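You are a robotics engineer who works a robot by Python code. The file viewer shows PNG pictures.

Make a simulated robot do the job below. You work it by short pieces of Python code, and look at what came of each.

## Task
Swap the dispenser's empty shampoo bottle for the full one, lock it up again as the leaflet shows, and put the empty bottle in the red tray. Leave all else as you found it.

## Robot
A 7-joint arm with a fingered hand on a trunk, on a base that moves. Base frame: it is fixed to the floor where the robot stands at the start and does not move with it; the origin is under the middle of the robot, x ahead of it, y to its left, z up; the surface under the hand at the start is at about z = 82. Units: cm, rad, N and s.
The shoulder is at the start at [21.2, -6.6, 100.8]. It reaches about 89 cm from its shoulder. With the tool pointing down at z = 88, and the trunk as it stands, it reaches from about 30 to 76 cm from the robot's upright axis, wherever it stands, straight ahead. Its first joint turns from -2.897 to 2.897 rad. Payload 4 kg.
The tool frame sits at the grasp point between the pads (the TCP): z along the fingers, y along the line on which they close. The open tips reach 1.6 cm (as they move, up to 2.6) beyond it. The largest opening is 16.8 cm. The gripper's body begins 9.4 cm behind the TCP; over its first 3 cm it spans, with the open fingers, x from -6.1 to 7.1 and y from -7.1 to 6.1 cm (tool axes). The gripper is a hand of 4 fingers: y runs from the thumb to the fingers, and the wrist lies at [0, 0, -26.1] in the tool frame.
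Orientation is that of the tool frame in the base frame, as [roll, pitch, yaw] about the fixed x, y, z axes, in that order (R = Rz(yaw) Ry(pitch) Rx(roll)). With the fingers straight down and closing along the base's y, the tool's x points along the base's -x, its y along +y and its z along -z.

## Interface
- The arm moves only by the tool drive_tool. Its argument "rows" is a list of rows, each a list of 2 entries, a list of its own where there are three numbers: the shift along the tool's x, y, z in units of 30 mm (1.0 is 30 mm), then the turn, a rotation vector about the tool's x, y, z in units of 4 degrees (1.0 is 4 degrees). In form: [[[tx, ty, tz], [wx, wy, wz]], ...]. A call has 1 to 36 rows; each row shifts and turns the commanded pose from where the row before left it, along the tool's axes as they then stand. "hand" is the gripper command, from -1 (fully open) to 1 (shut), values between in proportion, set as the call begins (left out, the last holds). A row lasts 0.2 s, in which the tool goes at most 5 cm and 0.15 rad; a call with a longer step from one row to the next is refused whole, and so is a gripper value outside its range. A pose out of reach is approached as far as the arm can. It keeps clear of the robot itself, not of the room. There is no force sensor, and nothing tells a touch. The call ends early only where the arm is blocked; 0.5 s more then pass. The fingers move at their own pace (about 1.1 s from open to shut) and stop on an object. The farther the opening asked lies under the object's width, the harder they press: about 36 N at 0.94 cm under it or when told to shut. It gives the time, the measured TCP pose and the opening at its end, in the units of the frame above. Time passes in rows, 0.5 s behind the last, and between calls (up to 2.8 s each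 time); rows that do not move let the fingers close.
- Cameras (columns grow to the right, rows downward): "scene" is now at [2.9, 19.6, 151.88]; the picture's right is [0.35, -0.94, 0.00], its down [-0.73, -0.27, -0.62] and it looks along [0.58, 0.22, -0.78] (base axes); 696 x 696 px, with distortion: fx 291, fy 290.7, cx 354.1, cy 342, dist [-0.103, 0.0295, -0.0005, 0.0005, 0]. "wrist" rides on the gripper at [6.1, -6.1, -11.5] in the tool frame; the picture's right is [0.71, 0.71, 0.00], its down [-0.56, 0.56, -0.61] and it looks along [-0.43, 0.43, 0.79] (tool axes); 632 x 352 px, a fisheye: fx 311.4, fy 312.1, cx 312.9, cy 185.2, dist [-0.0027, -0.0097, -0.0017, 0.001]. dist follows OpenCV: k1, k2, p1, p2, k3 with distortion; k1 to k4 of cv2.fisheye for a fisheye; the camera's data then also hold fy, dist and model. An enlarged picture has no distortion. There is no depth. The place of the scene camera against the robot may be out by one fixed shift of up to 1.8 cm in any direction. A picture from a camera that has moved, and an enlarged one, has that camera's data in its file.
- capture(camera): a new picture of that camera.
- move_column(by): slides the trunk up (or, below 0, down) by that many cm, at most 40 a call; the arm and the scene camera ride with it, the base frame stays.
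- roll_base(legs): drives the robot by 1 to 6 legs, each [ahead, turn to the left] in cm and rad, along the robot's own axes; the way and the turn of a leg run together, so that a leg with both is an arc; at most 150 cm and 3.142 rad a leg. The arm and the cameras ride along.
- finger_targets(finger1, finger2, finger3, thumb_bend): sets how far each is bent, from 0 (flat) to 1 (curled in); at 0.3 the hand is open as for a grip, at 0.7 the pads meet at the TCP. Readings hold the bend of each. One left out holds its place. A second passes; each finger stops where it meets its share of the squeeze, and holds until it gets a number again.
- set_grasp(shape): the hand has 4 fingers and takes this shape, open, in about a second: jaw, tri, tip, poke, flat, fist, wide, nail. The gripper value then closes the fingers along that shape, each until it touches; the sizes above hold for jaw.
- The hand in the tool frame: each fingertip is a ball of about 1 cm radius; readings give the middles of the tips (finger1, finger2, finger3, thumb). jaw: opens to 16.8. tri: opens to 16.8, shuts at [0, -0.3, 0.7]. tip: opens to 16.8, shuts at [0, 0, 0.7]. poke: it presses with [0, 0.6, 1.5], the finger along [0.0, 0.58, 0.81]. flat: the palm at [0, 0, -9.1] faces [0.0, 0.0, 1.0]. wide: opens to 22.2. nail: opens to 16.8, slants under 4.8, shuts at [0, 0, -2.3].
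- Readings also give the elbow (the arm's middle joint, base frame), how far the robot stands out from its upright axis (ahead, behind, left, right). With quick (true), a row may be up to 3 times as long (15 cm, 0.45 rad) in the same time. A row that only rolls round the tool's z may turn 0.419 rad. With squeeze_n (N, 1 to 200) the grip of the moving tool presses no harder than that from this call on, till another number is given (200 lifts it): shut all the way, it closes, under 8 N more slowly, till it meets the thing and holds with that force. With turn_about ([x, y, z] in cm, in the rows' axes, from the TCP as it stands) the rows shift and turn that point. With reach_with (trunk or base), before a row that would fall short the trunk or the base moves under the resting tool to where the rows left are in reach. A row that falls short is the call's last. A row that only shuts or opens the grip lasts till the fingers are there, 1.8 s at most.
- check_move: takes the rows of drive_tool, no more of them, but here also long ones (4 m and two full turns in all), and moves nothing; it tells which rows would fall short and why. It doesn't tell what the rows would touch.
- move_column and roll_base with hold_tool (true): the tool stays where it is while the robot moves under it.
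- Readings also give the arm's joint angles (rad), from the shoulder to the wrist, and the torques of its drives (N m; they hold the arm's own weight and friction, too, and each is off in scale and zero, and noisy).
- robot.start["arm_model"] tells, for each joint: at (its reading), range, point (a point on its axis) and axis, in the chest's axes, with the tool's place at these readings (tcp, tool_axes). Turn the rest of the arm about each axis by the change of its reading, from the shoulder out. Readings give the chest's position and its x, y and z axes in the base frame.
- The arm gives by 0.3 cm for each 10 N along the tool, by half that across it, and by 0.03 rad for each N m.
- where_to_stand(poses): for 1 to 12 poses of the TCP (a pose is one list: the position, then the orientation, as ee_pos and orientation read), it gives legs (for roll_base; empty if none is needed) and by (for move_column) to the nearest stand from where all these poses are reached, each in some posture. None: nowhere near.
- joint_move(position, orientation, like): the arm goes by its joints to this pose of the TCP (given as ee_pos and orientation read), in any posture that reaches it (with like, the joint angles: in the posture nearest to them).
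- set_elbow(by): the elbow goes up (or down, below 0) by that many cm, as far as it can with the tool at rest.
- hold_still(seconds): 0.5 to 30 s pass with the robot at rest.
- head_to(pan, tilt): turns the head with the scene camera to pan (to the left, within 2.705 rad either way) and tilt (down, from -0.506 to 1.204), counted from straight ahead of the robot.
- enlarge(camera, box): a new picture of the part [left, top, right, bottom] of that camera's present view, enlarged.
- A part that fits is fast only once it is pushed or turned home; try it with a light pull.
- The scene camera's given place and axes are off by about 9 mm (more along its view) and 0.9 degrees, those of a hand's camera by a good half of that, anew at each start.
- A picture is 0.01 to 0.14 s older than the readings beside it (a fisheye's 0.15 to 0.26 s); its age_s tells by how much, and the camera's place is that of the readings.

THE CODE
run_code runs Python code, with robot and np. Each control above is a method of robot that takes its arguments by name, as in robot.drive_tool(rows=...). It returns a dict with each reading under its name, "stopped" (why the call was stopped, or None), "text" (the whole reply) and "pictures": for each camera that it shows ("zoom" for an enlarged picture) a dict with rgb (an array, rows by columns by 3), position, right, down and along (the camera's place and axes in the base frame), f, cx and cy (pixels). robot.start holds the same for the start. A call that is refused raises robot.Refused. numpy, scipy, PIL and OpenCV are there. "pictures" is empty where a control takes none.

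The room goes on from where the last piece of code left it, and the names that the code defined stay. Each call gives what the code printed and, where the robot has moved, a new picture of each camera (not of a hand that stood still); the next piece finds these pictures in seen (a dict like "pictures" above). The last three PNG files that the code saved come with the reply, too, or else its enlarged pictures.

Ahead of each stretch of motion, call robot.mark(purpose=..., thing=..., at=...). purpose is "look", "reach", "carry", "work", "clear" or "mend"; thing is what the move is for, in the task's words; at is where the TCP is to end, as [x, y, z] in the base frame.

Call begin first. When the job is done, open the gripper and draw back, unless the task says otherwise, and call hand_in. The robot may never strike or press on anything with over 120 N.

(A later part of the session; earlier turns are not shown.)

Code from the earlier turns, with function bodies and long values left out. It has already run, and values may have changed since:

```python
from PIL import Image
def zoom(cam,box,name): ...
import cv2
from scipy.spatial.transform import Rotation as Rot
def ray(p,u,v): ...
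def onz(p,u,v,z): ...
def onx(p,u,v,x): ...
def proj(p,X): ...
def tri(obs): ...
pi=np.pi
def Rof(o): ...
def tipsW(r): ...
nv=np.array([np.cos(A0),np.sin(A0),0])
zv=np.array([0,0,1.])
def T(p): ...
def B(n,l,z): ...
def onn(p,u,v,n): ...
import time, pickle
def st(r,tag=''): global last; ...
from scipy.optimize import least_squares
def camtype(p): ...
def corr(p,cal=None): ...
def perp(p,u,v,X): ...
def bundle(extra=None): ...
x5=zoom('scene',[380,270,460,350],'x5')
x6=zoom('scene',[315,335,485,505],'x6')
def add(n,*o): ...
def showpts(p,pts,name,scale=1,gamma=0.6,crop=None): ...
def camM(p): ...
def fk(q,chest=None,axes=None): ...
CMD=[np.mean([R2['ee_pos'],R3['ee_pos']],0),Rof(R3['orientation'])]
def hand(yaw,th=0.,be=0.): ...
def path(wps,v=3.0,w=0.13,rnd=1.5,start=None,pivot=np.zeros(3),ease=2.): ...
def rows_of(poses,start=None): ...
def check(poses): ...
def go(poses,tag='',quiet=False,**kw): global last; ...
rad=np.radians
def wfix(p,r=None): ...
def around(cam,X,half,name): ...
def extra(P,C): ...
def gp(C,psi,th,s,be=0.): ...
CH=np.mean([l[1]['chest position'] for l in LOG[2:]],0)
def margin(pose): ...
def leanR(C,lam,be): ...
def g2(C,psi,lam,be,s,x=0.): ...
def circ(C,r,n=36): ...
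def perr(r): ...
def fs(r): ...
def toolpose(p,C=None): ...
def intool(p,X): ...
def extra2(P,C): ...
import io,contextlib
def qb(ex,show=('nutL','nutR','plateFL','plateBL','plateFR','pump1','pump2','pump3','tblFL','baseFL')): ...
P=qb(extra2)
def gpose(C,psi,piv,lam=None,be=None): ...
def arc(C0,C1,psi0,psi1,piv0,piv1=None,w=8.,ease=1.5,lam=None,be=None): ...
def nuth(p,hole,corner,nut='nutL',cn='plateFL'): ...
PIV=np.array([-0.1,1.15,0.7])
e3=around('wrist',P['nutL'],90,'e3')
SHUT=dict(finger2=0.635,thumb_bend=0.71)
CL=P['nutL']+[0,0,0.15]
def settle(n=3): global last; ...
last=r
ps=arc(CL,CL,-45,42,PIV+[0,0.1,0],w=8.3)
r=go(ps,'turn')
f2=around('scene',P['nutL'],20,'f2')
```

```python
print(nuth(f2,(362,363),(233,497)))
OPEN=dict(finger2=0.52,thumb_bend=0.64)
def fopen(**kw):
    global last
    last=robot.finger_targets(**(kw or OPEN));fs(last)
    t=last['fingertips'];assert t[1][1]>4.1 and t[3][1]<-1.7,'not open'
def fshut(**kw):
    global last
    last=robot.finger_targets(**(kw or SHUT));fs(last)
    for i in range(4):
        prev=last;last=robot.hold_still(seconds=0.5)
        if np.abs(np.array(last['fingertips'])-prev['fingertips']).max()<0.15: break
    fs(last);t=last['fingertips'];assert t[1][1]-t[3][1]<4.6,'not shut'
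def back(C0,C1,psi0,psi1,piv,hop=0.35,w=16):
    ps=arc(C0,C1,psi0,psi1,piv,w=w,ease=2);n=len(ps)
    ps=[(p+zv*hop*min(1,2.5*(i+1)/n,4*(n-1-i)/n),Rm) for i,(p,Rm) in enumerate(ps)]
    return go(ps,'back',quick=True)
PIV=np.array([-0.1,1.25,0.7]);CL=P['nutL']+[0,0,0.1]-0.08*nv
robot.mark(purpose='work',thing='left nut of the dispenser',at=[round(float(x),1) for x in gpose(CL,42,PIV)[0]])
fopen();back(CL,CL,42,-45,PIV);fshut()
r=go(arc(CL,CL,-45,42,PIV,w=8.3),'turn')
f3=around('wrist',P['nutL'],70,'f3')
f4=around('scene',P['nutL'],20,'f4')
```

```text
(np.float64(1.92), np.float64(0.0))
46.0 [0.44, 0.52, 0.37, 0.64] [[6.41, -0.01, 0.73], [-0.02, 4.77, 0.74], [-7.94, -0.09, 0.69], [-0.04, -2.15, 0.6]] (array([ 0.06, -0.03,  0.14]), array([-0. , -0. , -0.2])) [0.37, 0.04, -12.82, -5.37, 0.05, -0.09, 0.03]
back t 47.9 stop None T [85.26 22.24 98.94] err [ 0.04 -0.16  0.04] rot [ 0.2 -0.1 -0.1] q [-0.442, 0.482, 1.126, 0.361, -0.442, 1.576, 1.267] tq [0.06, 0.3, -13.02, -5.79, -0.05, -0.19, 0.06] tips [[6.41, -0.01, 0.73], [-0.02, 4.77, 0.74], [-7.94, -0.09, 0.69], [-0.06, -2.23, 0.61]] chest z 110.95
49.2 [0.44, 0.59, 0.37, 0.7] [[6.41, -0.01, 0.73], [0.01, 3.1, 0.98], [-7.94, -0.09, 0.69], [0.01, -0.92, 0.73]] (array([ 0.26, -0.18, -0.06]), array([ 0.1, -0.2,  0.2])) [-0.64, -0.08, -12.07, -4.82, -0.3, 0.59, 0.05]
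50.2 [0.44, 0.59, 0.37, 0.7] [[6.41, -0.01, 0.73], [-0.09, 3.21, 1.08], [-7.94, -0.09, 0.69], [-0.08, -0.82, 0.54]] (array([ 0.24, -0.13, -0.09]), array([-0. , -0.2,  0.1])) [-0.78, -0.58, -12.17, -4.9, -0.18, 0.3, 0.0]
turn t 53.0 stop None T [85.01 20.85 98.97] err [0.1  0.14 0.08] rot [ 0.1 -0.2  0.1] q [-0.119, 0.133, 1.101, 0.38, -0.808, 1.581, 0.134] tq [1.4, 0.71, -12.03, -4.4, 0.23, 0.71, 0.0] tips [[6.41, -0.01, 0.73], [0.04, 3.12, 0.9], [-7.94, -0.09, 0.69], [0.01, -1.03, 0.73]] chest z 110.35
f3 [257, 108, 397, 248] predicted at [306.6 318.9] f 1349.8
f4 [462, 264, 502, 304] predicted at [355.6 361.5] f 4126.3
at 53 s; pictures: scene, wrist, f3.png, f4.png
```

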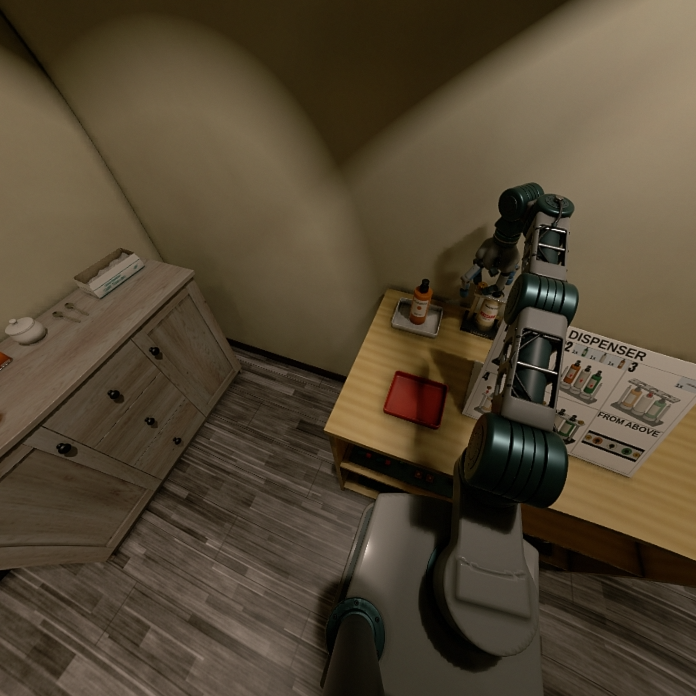

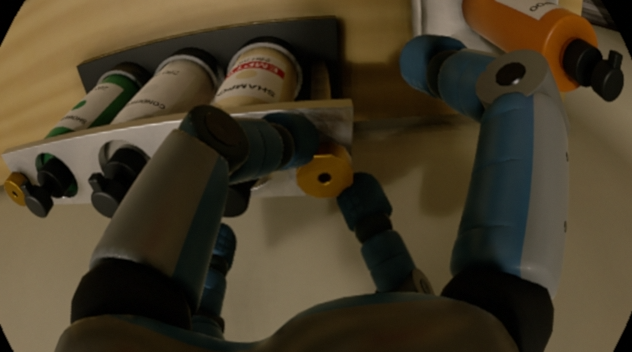

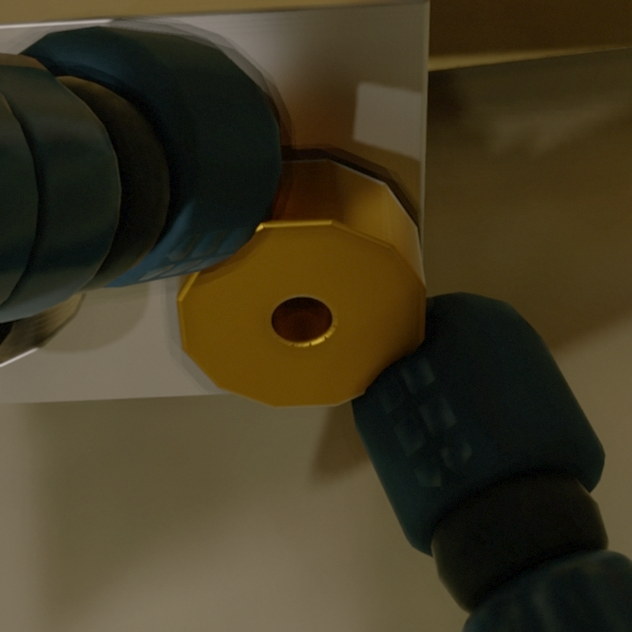

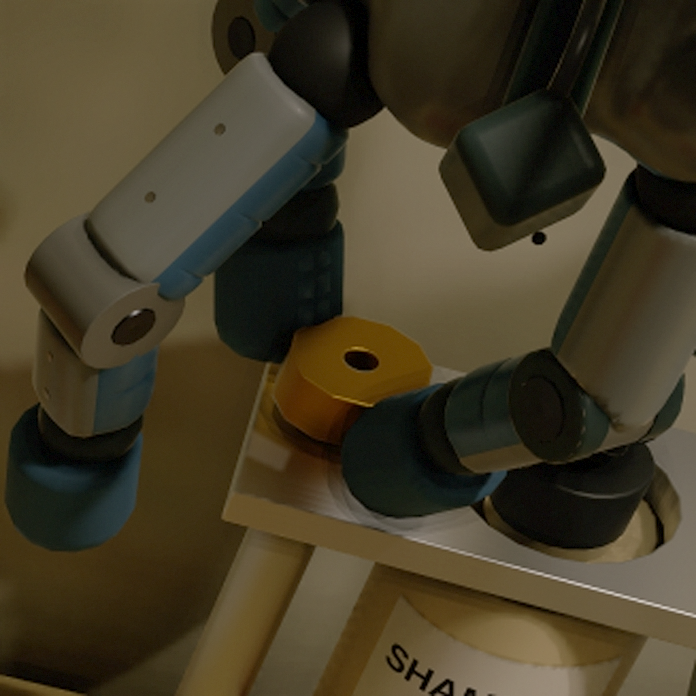

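```python
def holec(p,guess,rad_=30):
    g=p['rgb'].astype(float)[...,0];u,v=int(guess[0]),int(guess[1])
    sub=cv2.GaussianBlur(g,(0,0),1.5)[v-rad_:v+rad_+1,u-rad_:u+rad_+1]
    ring=np.median(sub);lo=sub.min();m=(sub<(ring+lo)/2).astype(np.uint8)
    n,lab,stt,cen=cv2.connectedComponentsWithStats(m)
    k=1+np.argmin([np.hypot(*(c-rad_)) +(0 if s[4]>60 else 99) for c,s in zip(cen[1:],stt[1:])])
    return cen[k]+[u-rad_,v-rad_]
def shiftof(p,ref,box):
    a=cv2.GaussianBlur(cv2.cvtColor(ref['rgb'],cv2.COLOR_RGB2GRAY),(0,0),1.2)[box[1]:box[3],box[0]:box[2]]
    b=cv2.GaussianBlur(cv2.cvtColor(p['rgb'],cv2.COLOR_RGB2GRAY),(0,0),1.2)[box[1]-40:box[3]+40,box[0]-40:box[2]+40]
    m=cv2.matchTemplate(b,a,cv2.TM_CCOEFF_NORMED);_,mx,_,(x,y)=cv2.minMaxLoc(m)
    f=lambda a,b,c:0.5*(a-c)/(a-2*b+c)
    return np.array([x-40+f(*m[y,x-1:x+2]),y-40+f(*m[y-1:y+2,x])]),mx
up=proj(corr(f4),[P['nutL'],P['nutL']+zv]);UPL=up[1]-up[0];print(UPL)
def riseL(p=None,guess=0.15):
    p=p or around('scene',P['nutL'],20,'nut')
    s,mx=shiftof(p,f4,(205,490,330,580));h=holec(p,np.array([361,359])+s+UPL*(guess-0.15))-s
    d=h-holec(f4,(361,359));return round(0.15+d@UPL/(UPL@UPL),3),round(float(np.cross(d,UPL)/np.linalg.norm(UPL)/50),2),round(mx,2)
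print(riseL(f2),riseL(f4))
PIV=np.array([-0.1,1.15,0.7]);C0=P['nutL']+[0,0,0.0]
h=0.15
for k in range(4):
    C1=C0+zv*max(0.1,h-0.1)
    robot.mark(purpose='work',thing='left nut of the dispenser',at=[round(float(x),1) for x in gpose(C1,42,PIV)[0]])
    fopen();back(CL,C1,42,-45,PIV);fshut()
    CL=C1+zv*0.08
    r=go(arc(C1,CL,-45,42,PIV,w=8.3),'turn')
    m=riseL(guess=h+0.08);print('RISE',m);h=m[0]
f5=around('wrist',P['nutL'],70,'f5')
```

```text
[ 17.383 -39.002]
(np.float64(0.099), 0.02, 0.99) (np.float64(0.15), -0.0, 1.0)
54.3 [0.44, 0.52, 0.37, 0.66] [[6.41, -0.01, 0.73], [-0.01, 4.68, 0.66], [-7.94, -0.09, 0.69], [0.0, -1.89, 0.7]] (array([0.07, 0.03, 0.01]), array([-0.1,  0.1, -0.1])) [0.21, -0.05, -12.11, -5.24, 0.0, -0.35, 0.04]
back t 56.5 stop None T [85.31 22.15 98.78] err [-0.06 -0.18 -0.13] rot [ 0.1 -0.2  0.1] q [-0.426, 0.461, 1.119, 0.356, -0.426, 1.585, 1.251] tq [0.49, -0.1, -12.92, -5.85, -0.06, -0.07, -0.05] tips [[6.41, -0.01, 0.73], [-0.01, 4.68, 0.66], [-7.94, -0.09, 0.69], [0.02, -2.23, 0.64]] chest z 110.34
57.8 [0.44, 0.59, 0.37, 0.7] [[6.41, -0.01, 0.73], [0.01, 3.11, 0.89], [-7.94, -0.09, 0.69], [0.04, -0.86, 0.59]] (array([ 0.04, -0.05, -0.08]), array([-0. , -0.2,  0.3])) [-0.26, 0.39, -12.45, -5.45, -0.1, 0.2, 0.03]
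58.3 [0.44, 0.59, 0.37, 0.69] [[6.41, -0.01, 0.73], [0.01, 3.11, 0.89], [-7.94, -0.09, 0.69], [0.01, -0.87, 0.49]] (array([ 0.09, -0.07,  0.  ]), array([-0.2, -0.3,  0.1])) [-0.18, 0.28, -13.03, -5.83, -0.1, 0.13, 0.0]
turn t 61.1 stop None T [85.06 20.83 98.92] err [-0.01  0.06 -0.06] rot [-0.   0.2  0.5] q [-0.113, 0.119, 1.101, 0.38, -0.759, 1.585, 0.087] tq [1.09, 0.31, -13.86, -6.68, 0.59, -1.24, -0.03] tips [[6.41, -0.01, 0.73], [0.02, 3.02, 0.94], [-7.94, -0.09, 0.69], [0.01, -1.0, 0.54]] chest z 110.35
nut [462, 264, 502, 304] predicted at [354.2 361.7] f 4126.3
RISE (np.float64(0.194), -0.11, 0.99)
62.1 [0.44, 0.52, 0.37, 0.64] [[6.41, -0.01, 0.73], [0.02, 4.64, 0.68], [-7.94, -0.09, 0.69], [0.07, -2.18, 0.57]] (array([0.09, 0.02, 0.02]), array([-0.2, -0. ,  0. ])) [0.22, 0.08, -12.72, -5.45, 0.09, -0.04, 0.04]
back t 64.2 stop None T [85.44 22.35 98.91] err [0.08 0.03 0.  ] rot [ 0.1 -0.2 -0.5] q [-0.389, 0.41, 1.114, 0.356, -0.419, 1.59, 1.265] tq [0.21, 0.2, -12.97, -5.9, -0.06, -0.18, -0.03] tips [[6.41, -0.01, 0.73], [0.02, 4.64, 0.68], [-7.94, -0.09, 0.69], [0.07, -2.18, 0.57]] chest z 110.15
65.4 [0.44, 0.59, 0.37, 0.7] [[6.41, -0.01, 0.73], [-0.01, 3.11, 0.86], [-7.94, -0.09, 0.69], [0.07, -0.88, 0.68]] (array([ 0.2 , -0.15,  0.05]), array([-0.1, -0.3, -0. ])) [0.24, 0.66, -12.24, -5.25, 0.04, 0.28, 0.1]
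66.4 [0.44, 0.59, 0.37, 0.69] [[6.41, -0.01, 0.73], [-0.01, 3.11, 0.86], [-7.94, -0.09, 0.69], [0.06, -0.88, 0.48]] (array([ 0.28,  0.01, -0.04]), array([-0. , -0.4, -0. ])) [0.74, 0.33, -13.28, -5.46, 0.18, 0.75, 0.03]
turn t 69.2 stop None T [85.03 20.86 98.99] err [-0.04  0.1   0.01] rot [-0.   0.3  0.7] q [-0.098, 0.096, 1.091, 0.394, -0.733, 1.585, 0.072] tq [1.89, 1.6, -13.82, -6.92, 0.8, -0.38, -0.03] tips [[6.41, -0.01, 0.73], [0.03, 2.96, 0.84], [-7.94, -0.09, 0.69], [0.06, -0.88, 0.48]] chest z 110.18
nut [462, 264, 502, 304] predicted at [357.5 354.3] f 4126.3
RISE (np.float64(0.206), -0.0, 0.99)
70.1 [0.44, 0.52, 0.37, 0.63] [[6.41, -0.01, 0.73], [0.0, 4.64, 0.7], [-7.94, -0.09, 0.69], [0.02, -2.22, 0.59]] (array([ 0.13, -0.04,  0.05]), array([-0.2,  0.1,  0.2])) [0.23, 0.13, -13.07, -5.39, 0.19, -0.11, 0.02]
back t 72.2 stop None T [85.49 22.25 98.92] err [ 0.12 -0.08  0.01] rot [-0.  -0.1  0.2] q [-0.393, 0.417, 1.11, 0.36, -0.412, 1.588, 1.25] tq [1.14, 0.5, -12.87, -5.69, 0.22, -0.03, -0.01] tips [[6.41, -0.01, 0.73], [0.0, 4.64, 0.7], [-7.94, -0.09, 0.69], [0.02, -2.22, 0.59]] chest z 110.18
73.4 [0.44, 0.59, 0.37, 0.7] [[6.41, -0.01, 0.73], [-0.04, 3.17, 0.93], [-7.94, -0.09, 0.69], [0.04, -0.9, 0.69]] (array([ 0.12, -0.08,  0.11]), array([-0.1, -0.2,  0.4])) [0.89, 1.12, -12.61, -5.45, 0.12, 0.1, 0.06]
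74.4 [0.44, 0.59, 0.37, 0.68] [[6.41, -0.01, 0.73], [-0.04, 3.12, 0.97], [-7.94, -0.09, 0.69], [-0.02, -0.93, 0.42]] (array([ 0.26,  0.  , -0.03]), array([-0.2, -0.2,  0.2])) [0.82, 0.7, -13.5, -5.34, 0.21, 0.35, 0.02]
turn t 77.1 stop None T [85.09 20.75 99.  ] err [ 0.02 -0.02  0.02] rot [-0.1 -0.1  0.7] q [-0.108, 0.115, 1.098, 0.38, -0.78, 1.585, 0.106] tq [1.6, 1.92, -13.89, -6.74, 0.58, 0.01, 0.06] tips [[6.41, -0.01, 0.73], [-0.04, 3.12, 0.97], [-7.94, -0.09, 0.69], [-0.02, -0.93, 0.42]] chest z 110.2
nut [462, 264, 502, 304] predicted at [358.6 354. ] f 4126.3
RISE (np.float64(0.231), 0.0, 0.97)
78.2 [0.44, 0.52, 0.37, 0.64] [[6.41, -0.01, 0.73], [0.05, 4.71, 0.68], [-7.94, -0.09, 0.69], [0.0, -2.21, 0.76]] (array([-0.05, -0.17,  0.15]), array([-0.2, -0.1,  0.1])) [0.16, 0.13, -12.85, -5.58, 0.1, -0.06, 0.03]
back t 80.3 stop None T [85.46 22.33 99.07] err [0.09 0.   0.13] rot [-0.2 -0.   0.1] q [-0.4, 0.422, 1.11, 0.358, -0.389, 1.595, 1.229] tq [0.52, 0.77, -12.84, -5.66, 0.03, -0.05, 0.06] tips [[6.41, -0.01, 0.73], [0.05, 4.71, 0.68], [-7.94, -0.09, 0.69], [0.0, -2.21, 0.76]] chest z 110.2
81.5 [0.44, 0.59, 0.37, 0.71] [[6.41, -0.01, 0.73], [0.0, 3.21, 0.96], [-7.94, -0.09, 0.69], [-0.08, -0.94, 0.71]] (array([ 0.12, -0.  ,  0.14]), array([-0.4, -0.1,  0.2])) [0.36, 0.63, -12.1, -5.03, 0.02, 0.26, 0.07]
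82.5 [0.44, 0.59, 0.37, 0.69] [[6.41, -0.01, 0.73], [0.0, 3.21, 0.96], [-7.94, -0.09, 0.69], [0.05, -0.8, 0.5]] (array([0.15, 0.02, 0.08]), array([-0.4, -0.1,  0.2])) [1.29, 0.81, -13.61, -5.15, 0.34, 0.01, 0.01]
turn t 85.2 stop None T [85.18 20.79 99.  ] err [ 0.11  0.02 -0.01] rot [-0.2 -0.   0.3] q [-0.11, 0.113, 1.093, 0.389, -0.737, 1.587, 0.073] tq [2.16, 1.26, -13.77, -6.94, 0.61, -0.21, 0.0] tips [[6.41, -0.01, 0.73], [0.0, 3.21, 0.96], [-7.94, -0.09, 0.69], [0.01, -0.81, 0.32]] chest z 110.2
nut [462, 264, 502, 304] predicted at [357.7 354. ] f 4126.3
RISE (np.float64(0.252), -0.0, 0.95)
f5 [258, 104, 398, 244] predicted at [307.9 324.2] f 1346.0
at 85 s; pictures: scene, wrist, nut.png, f5.png
```

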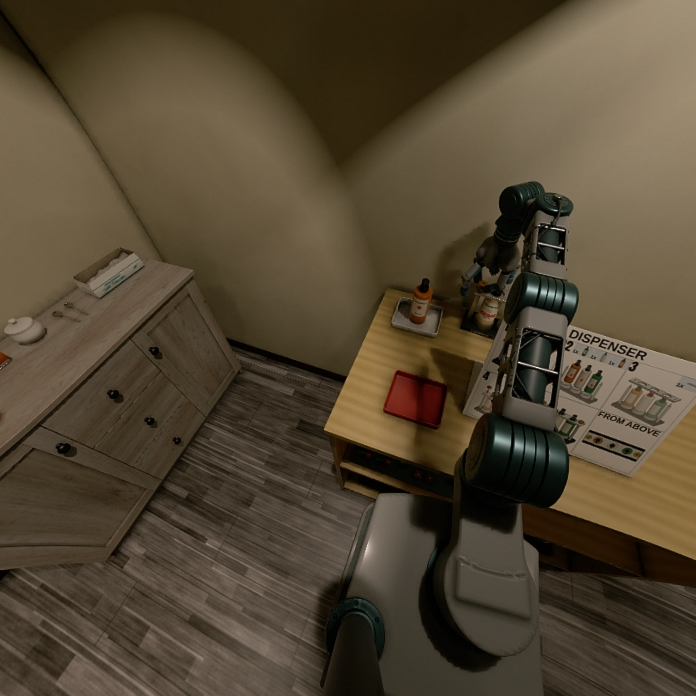

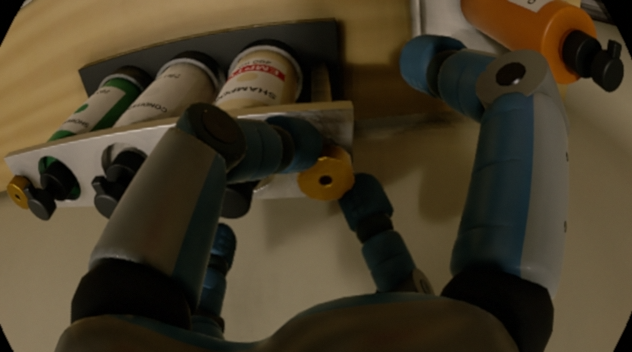

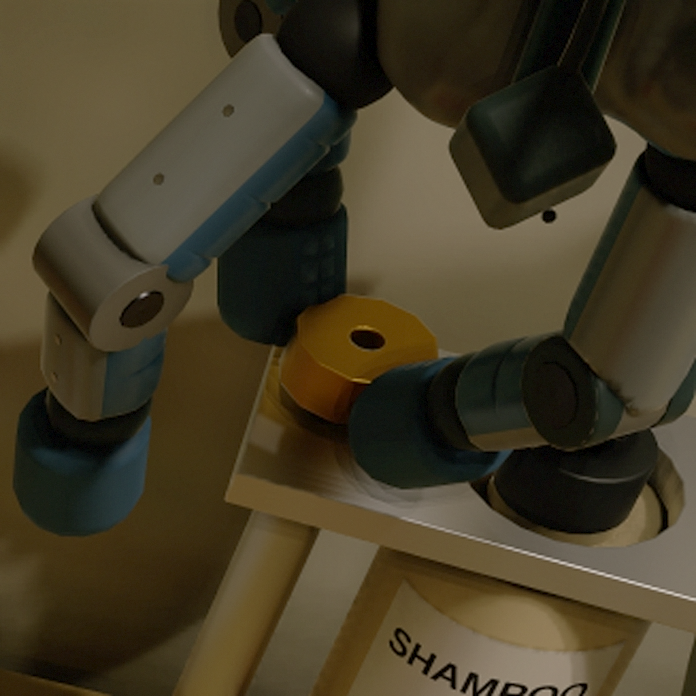

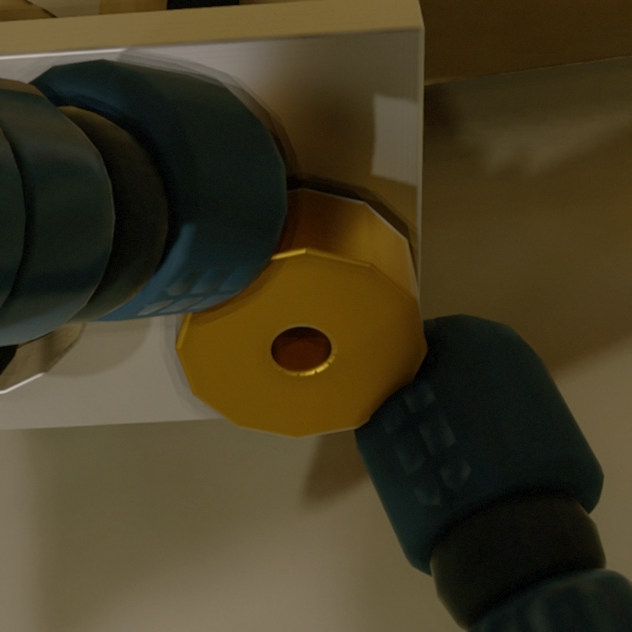

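```python
t0=time.time()
def ftq(**kw):
    global last
    last=robot.finger_targets(**kw);return np.array(last['fingertips'])
def qopen(O=None):
    global last
    t=ftq(**(O or OPEN))
    if not(t[1][1]>4.1 and t[3][1]<-1.6): last=robot.hold_still(seconds=0.5);t=np.array(last['fingertips'])
    assert t[1][1]>4.1 and t[3][1]<-1.6,('not open',t)
def qshut(S=None):
    global last
    t=ftq(**(S or SHUT))
    for i in range(3):
        if t[1][1]-t[3][1]<4.35: break
        last=robot.hold_still(seconds=0.5);t=np.array(last['fingertips'])
    assert 3.3<t[1][1]-t[3][1]<4.6,('not shut',t)
def qback(C0,C1,psi0,psi1,piv,hop=0.3,w=18):
    ps=arc(C0,C1,psi0,psi1,piv,w=w,ease=2);n=len(ps)
    ps=[(p+zv*hop*min(1,2.5*(i+1)/n,4*(n-1-i)/n),Rm) for i,(p,Rm) in enumerate(ps)]
    r=go(ps,'back',quiet=True,quick=True);assert not r['stopped']
def brief(r): e=perr(r);t=np.array(r['fingertips']);return f"t {r['time']} err {e[0]} rot {e[1]} A {t[1,1:]} B {t[3,1:]} tq {r['joint torques']} q45 {r['joint angles'][3:5]} ch {r['chest position'][2]}"
def quiet(f,*a,**k):
    with contextlib.redirect_stdout(io.StringIO()): return f(*a,**k)
NL=6;PS0,PS1=-48,42;psi=42
hexp=0.252
for k in range(6):
    C1=C0+zv*(hexp-0.15)
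    robot.mark(purpose='work',thing='left nut of the dispenser',at=[round(float(x),1) for x in gpose(C1,42,PIV)[0]])
    qopen();qback(CL,C1,psi,PS0,PIV);qshut()
    CL=C1+zv*0.25
    r=go(arc(C1,CL,PS0,PS1,PIV,w=14,ease=2),'turn',quiet=True,quick=True);NL+=1;psi=PS1
    m=quiet(riseL,guess=hexp+0.03);print(NL,'RISE',m,brief(r))
    if r['stopped'] or abs(m[0]-hexp-0.025)>0.08: break
    hexp=m[0]
f5=around('wrist',P['nutL'],70,'f5');print(time.time()-t0)
```

```text
7 RISE (np.float64(0.295), 0.01, 0.92) t 91.6 err [ 0.25 -0.22 -0.05] rot [-0.3  0.1  0.4] A [3.1  0.96] B [-0.79  0.53] tq [-0.7, 0.0, -14.5, -6.86, 0.24, -1.28, 0.0] q45 [0.394, -0.675] ch 109.65
8 RISE (np.float64(0.33), -0.0, 0.92) t 98.0 err [ 0.23 -0.26 -0.06] rot [ 0.  -0.1  0.1] A [3.19 1.06] B [-0.77  0.47] tq [0.28, -0.61, -14.02, -5.65, -0.1, 0.1, -0.07] q45 [0.407, -0.688] ch 109.69
9 RISE (np.float64(0.355), 0.0, 0.91) t 104.4 err [ 0.22 -0.26  0.14] rot [-0.1  0.1  0.5] A [3.09 0.92] B [-0.72  0.38] tq [0.1, -0.57, -13.4, -5.58, -0.11, 0.55, -0.08] q45 [0.403, -0.667] ch 109.69
10 RISE (np.float64(0.394), 0.0, 0.91) t 110.8 err [ 0.36 -0.14  0.04] rot [0.  0.2 0.6] A [3.13 1.06] B [-0.93  0.62] tq [0.59, -0.14, -13.86, -6.03, -0.02, 0.92, -0.08] q45 [0.433, -0.593] ch 109.44
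11 RISE (np.float64(0.414), 0.01, 0.91) t 117.1 err [ 0.28 -0.28  0.16] rot [-0.2 -0.4  0.6] A [3.15 0.99] B [-0.8   0.63] tq [-0.84, -0.46, -13.51, -6.07, -0.3, 0.38, -0.05] q45 [0.408, -0.661] ch 109.38
12 RISE (np.float64(0.442), -0.0, 0.91) t 123.8 err [ 0.26 -0.21  0.08] rot [-0.1 -0.2  0.3] A [3.2  0.93] B [-0.86  0.61] tq [0.49, -0.45, -13.44, -5.82, -0.05, 0.15, -0.1] q45 [0.424, -0.628] ch 109.28
f5 [261, 96, 401, 236] predicted at [308.3 326.6] f 1338.3
55.85854887962341
at 124 s; pictures: scene, wrist, nut.png, f5.png
```

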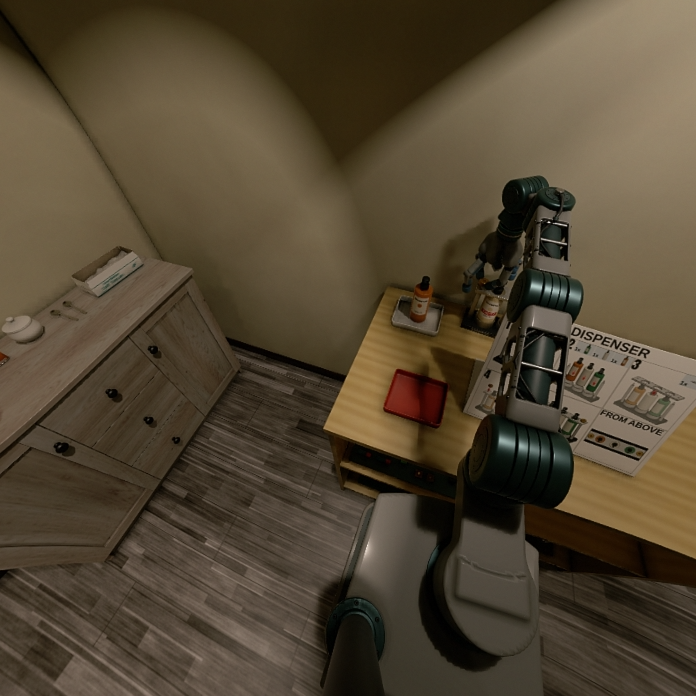

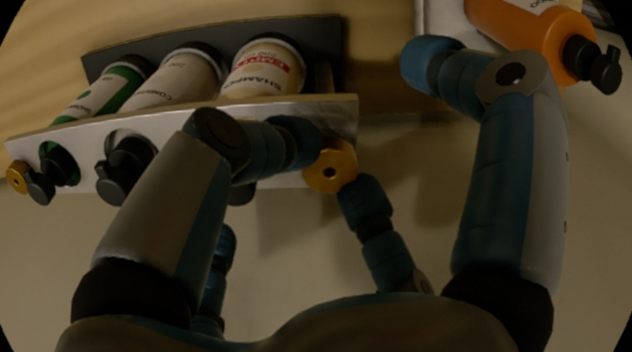

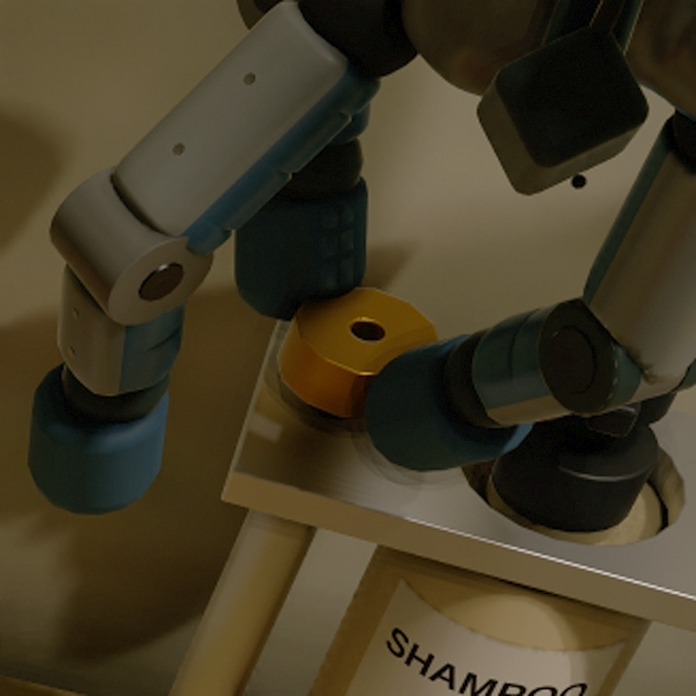

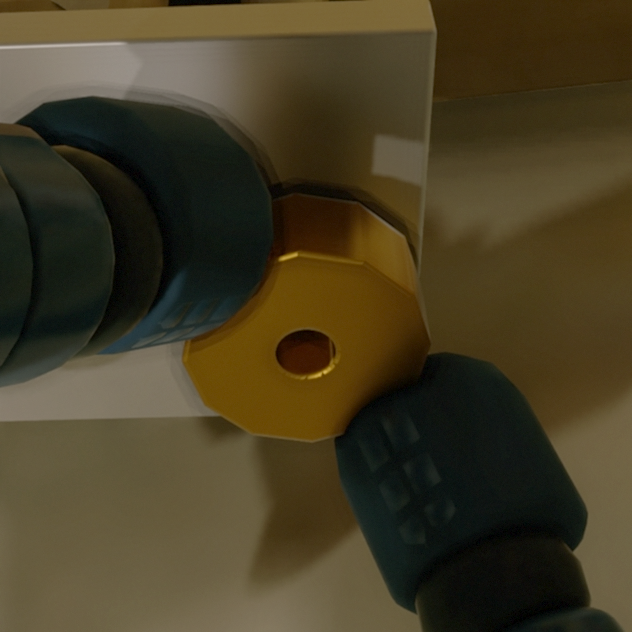

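```python
p=around('scene',P['nutL'],20,'nut');print(proj(corr(p),P['plateFL']),proj(corr(f4),P['plateFL']),shiftof(p,f4,(205,490,330,580)))
print(proj(corr(f5),[P['plateFL'],P['nutL']+0.35*zv]),proj(corr(f3),[P['plateFL'],P['nutL']+0.07*zv]))
hexp=0.442
def cycleL(n):
    global CL,psi,hexp,NL,last
    for k in range(n):
        C1=C0+zv*(hexp-0.35)
        robot.mark(purpose='work',thing='left nut of the dispenser',at=[round(float(x),1) for x in gpose(C1,42,PIV)[0]])
        qopen();e0=perr(last)[0];qback(CL,C1,psi,PS0,PIV,hop=0.15);e1=perr(last)[0];qshut()
        CL=C1+zv*0.25
        r=go(arc(C1,CL,PS0,PS1,PIV,w=12,ease=2),'turn',quiet=True,quick=True);NL+=1;psi=PS1
        m=quiet(riseL,guess=hexp+0.03);print(NL,'RISE',m,'free',e0,e1,brief(r))
        if r['stopped'] or abs(m[0]-hexp-0.028)>0.08: break
        hexp=m[0]
cycleL(4)
f5=around('wrist',P['nutL'],70,'f5')
```

```text
nut [463, 262, 503, 302] predicted at [355.9 351.6] f 4126.3
[[228.515 478.795]] [[229.432 487.369]] (array([  1.294, -18.067], dtype=float32), 0.9068105816841125)
[[434.959  31.461]
 [309.4   346.106]] [[434.072  21.443]
 [306.791 322.93 ]]
13 RISE (np.float64(0.44), 0.0, 0.91) free [ 0.15 -0.19  0.23] [ 0.17 -0.13  0.31] t 130.2 err [ 0.3  -0.35  0.25] rot [-0.2  0.   0.2] A [3.14 1.02] B [-0.81  0.51] tq [-0.01, 0.23, -13.61, -5.64, -0.19, 0.76, -0.06] q45 [0.401, -0.674] ch 109.98
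14 RISE (np.float64(0.469), 0.0, 0.91) free [ 0.28 -0.26  0.33] [ 0.25 -0.26  0.23] t 136.9 err [ 0.43 -0.19  0.14] rot [-0.1  0.   0.3] A [3.03 0.95] B [-0.82  0.42] tq [1.47, 0.92, -14.39, -6.26, 0.11, 0.62, 0.06] q45 [0.4, -0.681] ch 109.98
15 RISE (np.float64(0.49), -0.0, 0.91) free [ 0.23 -0.33  0.15] [ 0.27 -0.36  0.31] t 143.5 err [ 0.22 -0.36  0.14] rot [ 0.  -0.   0.3] A [3.22 0.97] B [-0.7   0.24] tq [0.63, 0.93, -12.56, -5.35, 0.04, 0.96, 0.01] q45 [0.408, -0.679] ch 109.85
16 RISE (np.float64(0.513), -0.0, 0.91) free [ 0.15 -0.33  0.25] [ 0.18 -0.29  0.44] t 150.4 err [ 0.29 -0.29  0.2 ] rot [0.3 0.1 0.2] A [3.21 1.03] B [-0.7   0.42] tq [0.5, 0.72, -13.69, -6.66, 0.15, -0.14, 0.03] q45 [0.417, -0.661] ch 109.85
f5 [263, 98, 403, 238] predicted at [306.8 319. ] f 1338.3
at 150 s; pictures: scene, wrist, nut.png, f5.png
```

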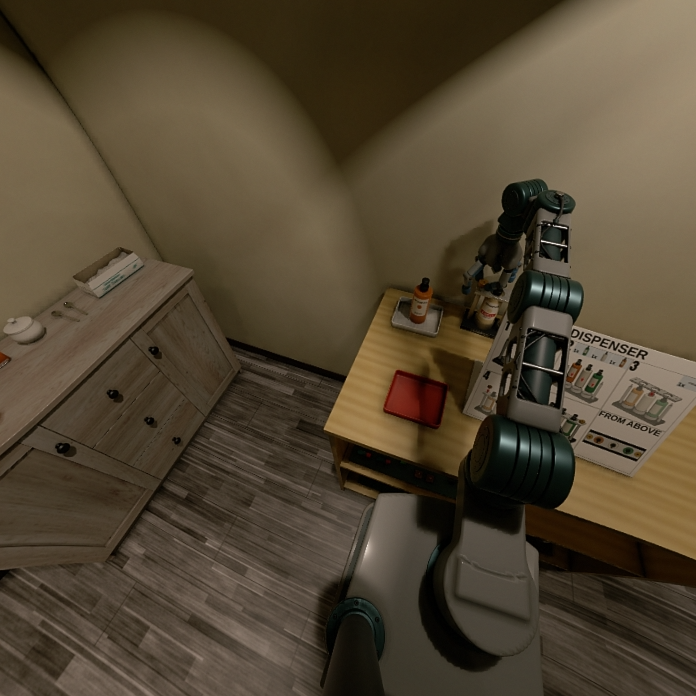

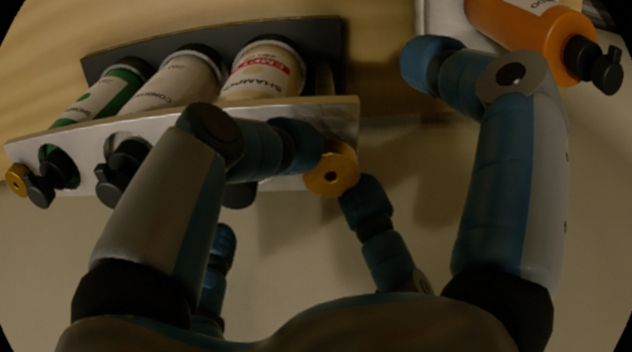

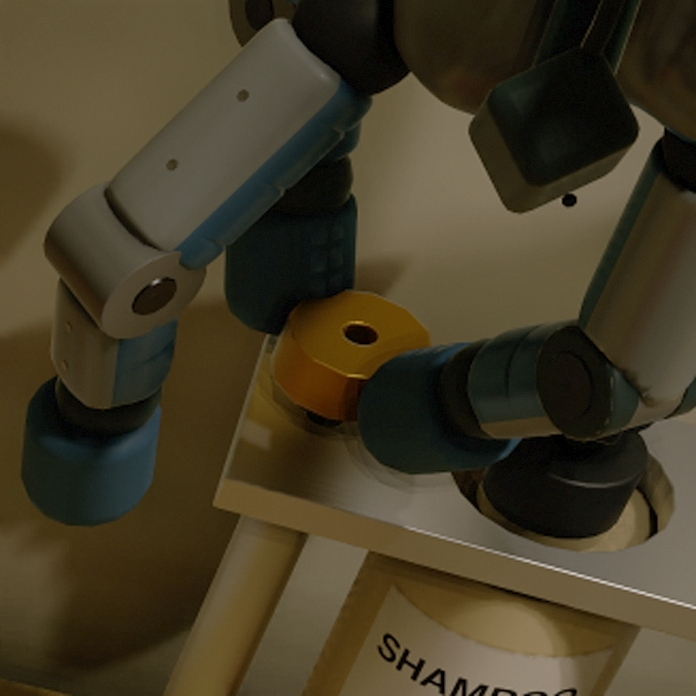

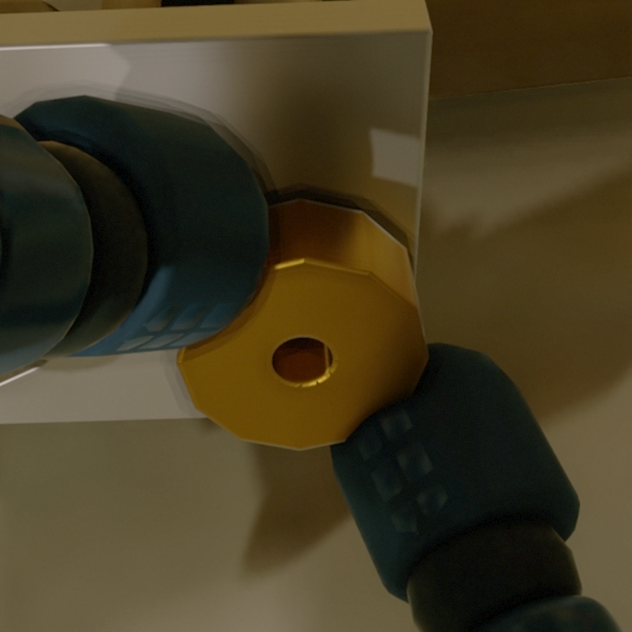

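```python
def resync(gain=0.6,r=None):
    r=r or last
    CMD[0]=CMD[0]+gain*(np.array(r['ee_pos'])-CMD[0])
    er=Rot.from_matrix(Rof(r['orientation'])@CMD[1].T).as_rotvec()
    CMD[1]=Rot.from_rotvec(gain*0.7*er).as_matrix()@CMD[1]
def blend(ps):
    "spread the offset between the tracked pose and the path's start over the first rows"
    return ps
def cycleL(n):
    global CL,psi,hexp,NL,last
    for k in range(n):
        C1=C0+zv*(hexp-0.3)
        robot.mark(purpose='work',thing='left nut of the dispenser',at=[round(float(x),1) for x in gpose(C1,42,PIV)[0]])
        qopen();e0=perr(last)[0];resync();qback(CL,C1,psi,PS0,PIV,hop=0.1);e1=perr(last)[0];resync(0.4);qshut()
        CL=C1+zv*0.25
        r=go(arc(C1,CL,PS0,PS1,PIV,w=12,ease=2),'turn',quiet=True,quick=True);NL+=1;psi=PS1
        m=quiet(riseL,guess=hexp+0.03);print(NL,'RISE',m,'free',e0,e1,brief(r))
        if r['stopped'] or abs(m[0]-hexp-0.028)>0.08: break
        hexp=m[0]
cycleL(6)
f5=around('wrist',P['nutL'],70,'f5')
```

```text
17 RISE (np.float64(0.57), 0.13, 0.93) free [ 0.24 -0.37  0.32] [-0.04 -0.06  0.14] t 156.9 err [ 0.12 -0.25  0.06] rot [ 0.1 -0.2 -0. ] A [3.24 1.  ] B [-0.73  0.41] tq [-1.13, -1.11, -12.86, -5.12, -0.52, 0.61, -0.05] q45 [0.405, -0.724] ch 110.01
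18 RISE (np.float64(0.366), 0.2, 0.96) free [ 0.07 -0.19  0.05] [ 0.01 -0.07 -0.07] t 163.7 err [-0.17  0.13 -0.03] rot [-0.1 -0.1  0.4] A [3.06 0.9 ] B [-1.02  0.68] tq [0.81, 0.13, -12.5, -4.72, 0.17, 0.07, -0.03] q45 [0.403, -0.7] ch 109.7
f5 [254, 100, 394, 240] predicted at [314.  331.5] f 1343.4
at 164 s; pictures: scene, wrist, nut.png, f5.png
```

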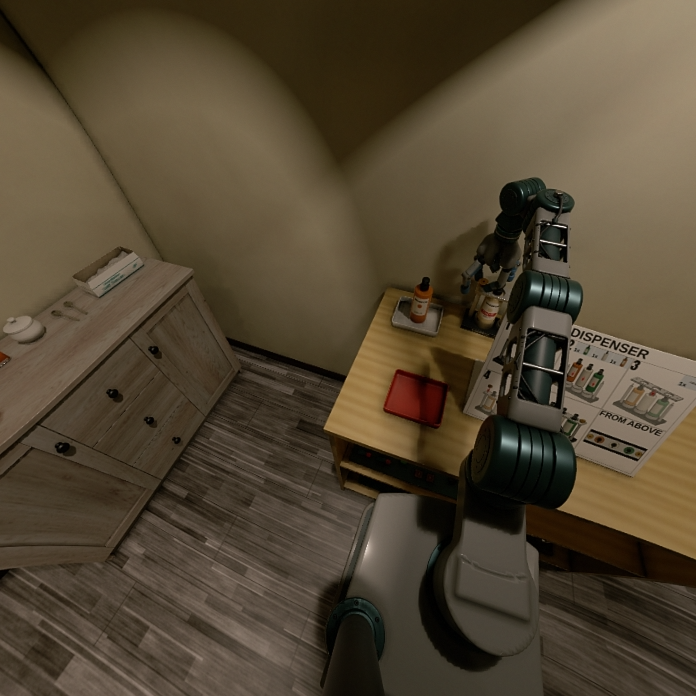

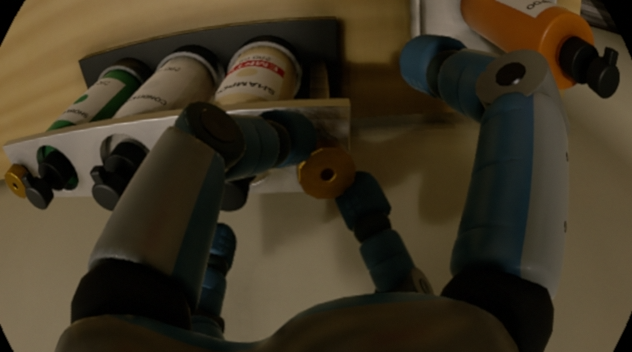

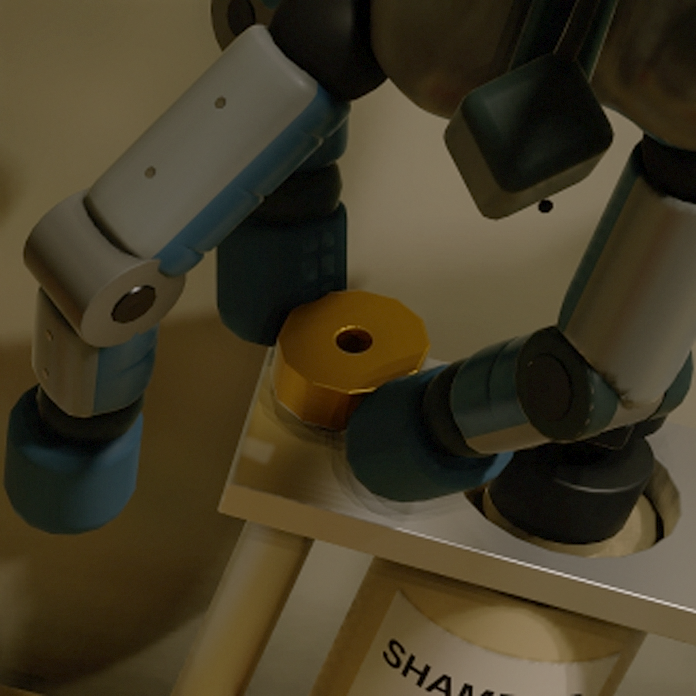

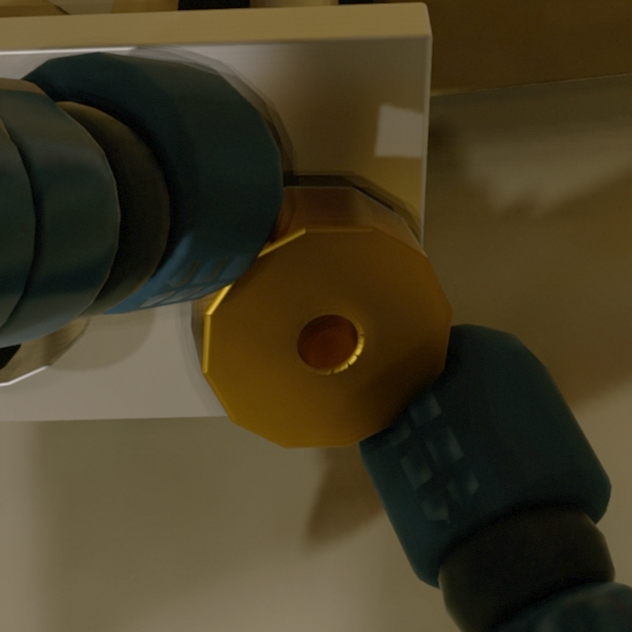

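```python
CH[2]=109.8
g=gpose(CL+zv*1.6,42,PIV);print(margin(g))
robot.mark(purpose='carry',thing='left nut of the dispenser',at=[round(float(x),1) for x in g[0]])
r=go(path([g],v=0.4,ease=1.5),'lift')
g1=around('wrist',P['nutL']+zv*1.5,80,'g1')
g2s=around('scene',P['nutL']+zv*0.5,20,'g2')
q=corr(x6);zt=P['tblFL'][2]
print('red rim',[T(onz(q,u,v,zt+1.7)).round(1) for u,v in [(272,296),(497,366),(531,199),(322,137)]])
q=corr(x5);print('grey rim',[T(onz(q,u,v,zt+1.7)).round(1) for u,v in [(93,468),(488,571),(546,330),(178,247)]])
print('leaf base',T(onz(corr(x6),636,101,zt)))
```

```text
1.2794531922981776
lift t 165.2 stop None T [ 85.03  20.73 100.88] err [-0.03 -0.04 -0.04] rot [-0.2 -0.   0.2] q [-0.061, 0.024, 1.016, 0.45, -0.539, 1.6, -0.084] tq [0.18, 0.09, -12.83, -5.98, 0.11, -0.01, 0.02] tips [[6.41, -0.01, 0.73], [0.01, 3.08, 0.93], [-7.94, -0.09, 0.69], [0.04, -0.86, 0.45]] chest z 109.69
g1 [247, 92, 407, 252] predicted at [310.9 322.2] f 1162.4
g2 [464, 261, 504, 301] predicted at [343.8 358.7] f 4126.3
red rim [array([45.2, 38.6, 83.5]), array([45.5, 23.8, 83.5]), array([58.5, 23.6, 83.5]), array([58.4, 38.8, 83.5])]
grey rim [array([75.3, 45. , 83.5]), array([75.3, 30. , 83.5]), array([88.7, 30.1, 83.5]), array([88.3, 45.1, 83.5])]
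leaf base [71.073 17.184 81.813]
at 165 s; pictures: scene, wrist, g1.png, g2.png
```

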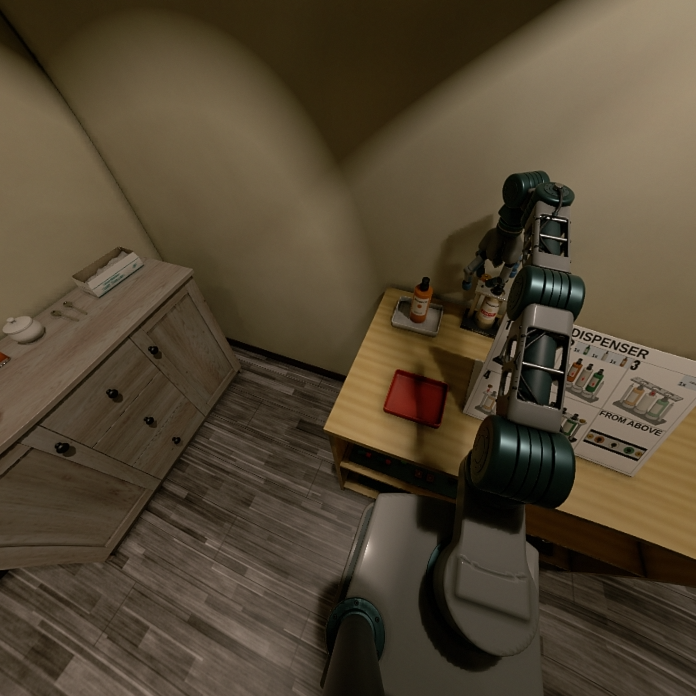

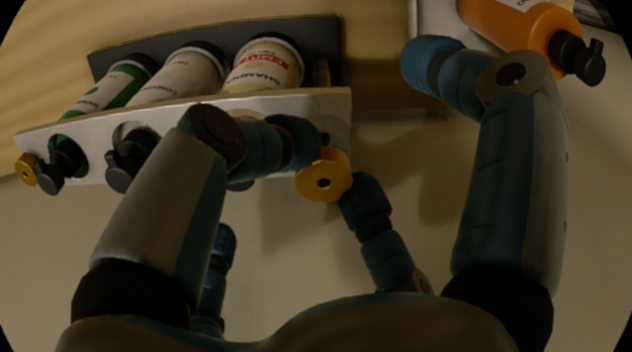

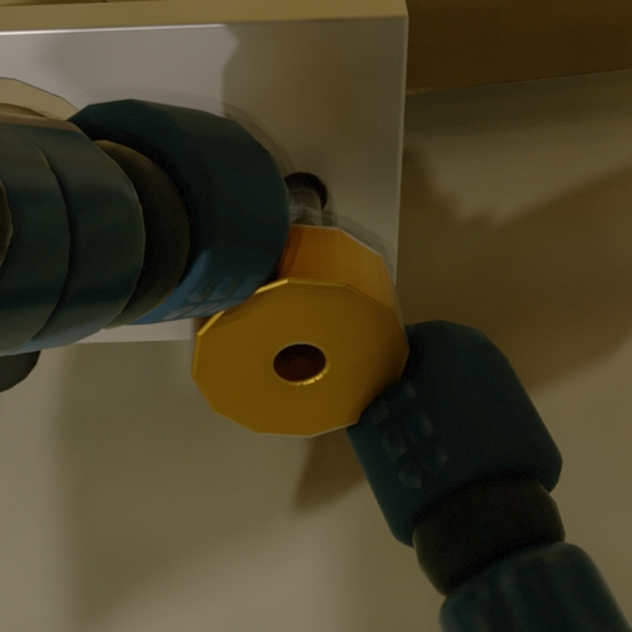

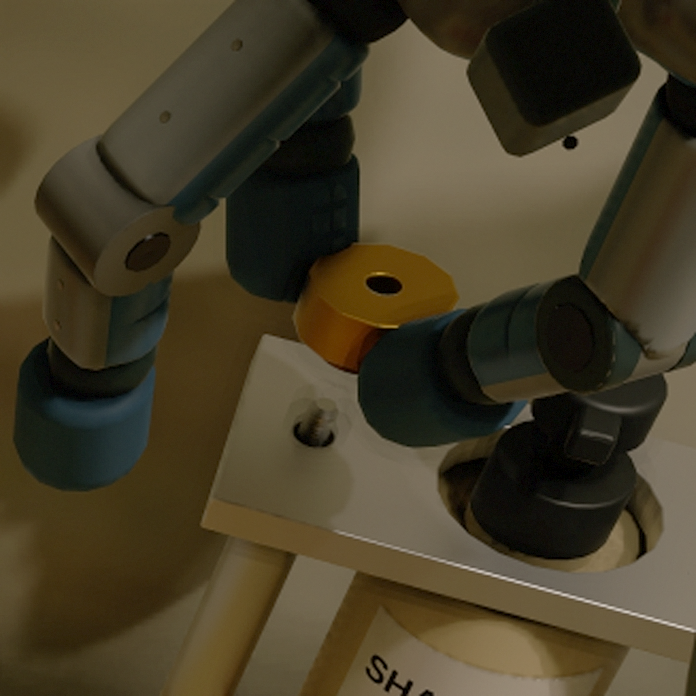

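```python
from scipy.ndimage import map_coordinates
RN,HN,RH=1.43,1.27,0.33
def nutpts(x,cam,n=5):
    "edge samples (3D point, tangent) of the nut; x = top centre(3), tilt(2), phase"
    Rm=Rot.from_rotvec([x[3],x[4],0]).as_matrix();c=x[:3]
    a=x[5]+np.arange(13)*pi/6;V=np.stack([np.cos(a),np.sin(a),0*a],1)*RN
    out=[];cl=Rm.T@(cam-c)
    for i in range(12):
        m=(V[i]+V[i+1])/2;nr=m/np.linalg.norm(m);vis=(cl-m)@nr
        for t in np.linspace(0.2,0.8,n):
            p=V[i]*(1-t)+V[i+1]*t;out.append((p,V[i+1]-V[i],'top'))
            if vis>0.15*np.linalg.norm(cl): out.append((p-[0,0,HN],V[i+1]-V[i],'bot'))
    return out
def fitnut(pics,x0,name=None,search=(14,8,5,3),prior=None):
    x=np.array(x0,float);qs=[corr(p) for p in pics]
    ims=[cv2.GaussianBlur((p['rgb']/255.)**0.6,(0,0),1.2) for p in pics]
    def W(x,pl): return x[:3]+np.array(pl)@Rot.from_rotvec([x[3],x[4],0]).as_matrix().T
    for S in search:
        data=[]
        for p,q,im in zip(pics,qs,ims):
            pts=nutpts(x,q['position']);L=np.array([a[0] for a in pts]);Tn=np.array([a[1] for a in pts])
            uv=proj(q,W(x,L));tv=proj(q,W(x,L+0.01*Tn))-uv;tv/=np.linalg.norm(tv,axis=1)[:,None];nr=tv[:,::-1]*[1,-1]
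            s=np.arange(-S-2,S+2.1,0.5);keep=[];tg=[]
            for i in range(len(L)):
                g=uv[i]+s[:,None]*nr[i];col=np.stack([map_coordinates(im[...,k],[g[:,1],g[:,0]],order=1,mode='nearest') for k in range(3)],1)
                gold=(col[:,0]-col[:,2])/(col[:,0]+1e-3)
                d=np.linalg.norm(col[4:]-col[:-4],axis=1);j=np.argmax(d*np.exp(-0.5*(s[2:-2]/S)**2))
                blue=(col[:,2]>col[:,0]*0.98)&(col[:,1]>col[:,0]*1.08)
                if d[j]>0.025 and gold[max(0,j-4):j+9].max()>0.55 and not blue.any(): keep.append(i);tg.append(uv[i]+s[j+2]*nr[i])
            uvh=proj(q,x[:3])[0];sc=np.linalg.norm(proj(q,x[:3]+q['right'])[0]-uvh)
            hc=holec(p,uvh,int(0.62*sc)+(S if S>5 else 0))
            data.append((q,L[keep],nr[keep],np.array(tg),hc))
        ph=x[5]
        def f(y):
            r=[];Rz=Rot.from_rotvec([0,0,y[5]-ph]).as_matrix()
            for k,(q,L,nr,tg,hc) in enumerate(data):
                off=np.zeros(2) if k==0 else y[4+2*k:6+2*k]
                r.append(np.sum((proj(q,W(y,L@Rz.T))+off-tg)*nr,1));r.append(1.0*(proj(q,y[:3])[0]+off-hc))
                if k: r.append(off/4)
            if prior: r.append(prior(y))
            return np.concatenate(r)
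        s=least_squares(f,np.concatenate([x,np.zeros(2*len(pics)-2)]),loss='cauchy');x=s.x[:6]
    if name:
        outs=[]
        for k,(p,(q,L,nr,tg,hc)) in enumerate(zip(pics,data)):
            off=np.zeros(2) if k==0 else s.x[4+2*k:6+2*k]
            im=(255*(p['rgb']/255.)**0.6).astype(np.uint8).copy();c=proj(q,x[:3])[0].astype(int)
            for u,v in proj(q,W(x,[a[0] for a in nutpts(x,q['position'])]+[[0,0,0]]))+off: im[int(round(np.clip(v,0,630))),int(round(np.clip(u,0,630)))]=(0,255,0)
            for u,v in list(tg)+[hc]: im[int(round(np.clip(v,0,630))),int(round(np.clip(u,0,630)))]=(255,0,255)
            im=cv2.copyMakeBorder(im,200,200,200,200,cv2.BORDER_CONSTANT)
            outs.append(cv2.resize(im[c[1]+40:c[1]+360,c[0]+40:c[0]+360],None,fx=2,fy=2,interpolation=cv2.INTER_NEAREST))
        Image.fromarray(np.hstack(outs)).save(name+'.png')
    print('nut top',T(x[:3]).round(2),'tilt(about n,l) deg',np.degrees(T([x[3],x[4],0]))[:2].round(1),'phase',round(np.degrees(x[5])%30,1),'n',[len(d[1]) for d in data],'med res',round(float(np.median(np.abs(s.fun))),2),'off',s.x[6:].round(1))
    return x
def bestfit(pics,X,name=None,tilt=(0,0),**k):
    res=[]
    for ph in (0,10,20):
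        s=io.StringIO()
        with contextlib.redirect_stdout(s): x=fitnut(pics,list(X)+list(tilt)+[rad(ph)],**k)
        res.append((float(s.getvalue().split('med res')[1].split()[0]),x))
    x=min(res,key=lambda a:a[0])[1];return fitnut(pics,x,name,search=(4,3),**k)
X,e=tri([(corr(g1),300,364),(corr(g2s),384,285)]);print(T(X),e)
x=bestfit([e3],onz(corr(e3),317,324,98.17),'fa')
xg=bestfit([g1],onz(corr(g1),300,364,100.3))
xg=bestfit([g1,g2s],X,'fb')
print(intool(g1,xg[:3]))
```

```text
[ 86.015  21.248 100.585] [0.02, 0.02]
nut top [86.16 21.14 98.03] tilt(about n,l) deg [ 0.1 -1. ] phase 21.1 n [79] med res 0.45 off []
nut top [ 86.07  21.22 100.47] tilt(about n,l) deg [-1.9  2.7] phase 10.9 n [48] med res 0.14 off []
nut top [ 86.09  21.22 100.45] tilt(about n,l) deg [-2.   2.5] phase 10.5 n [46, 43] med res 0.39 off [-1.1 -2.8]
[-0.236  1.105  0.489]
at 165 s; pictures: fa.png, fb.png
```

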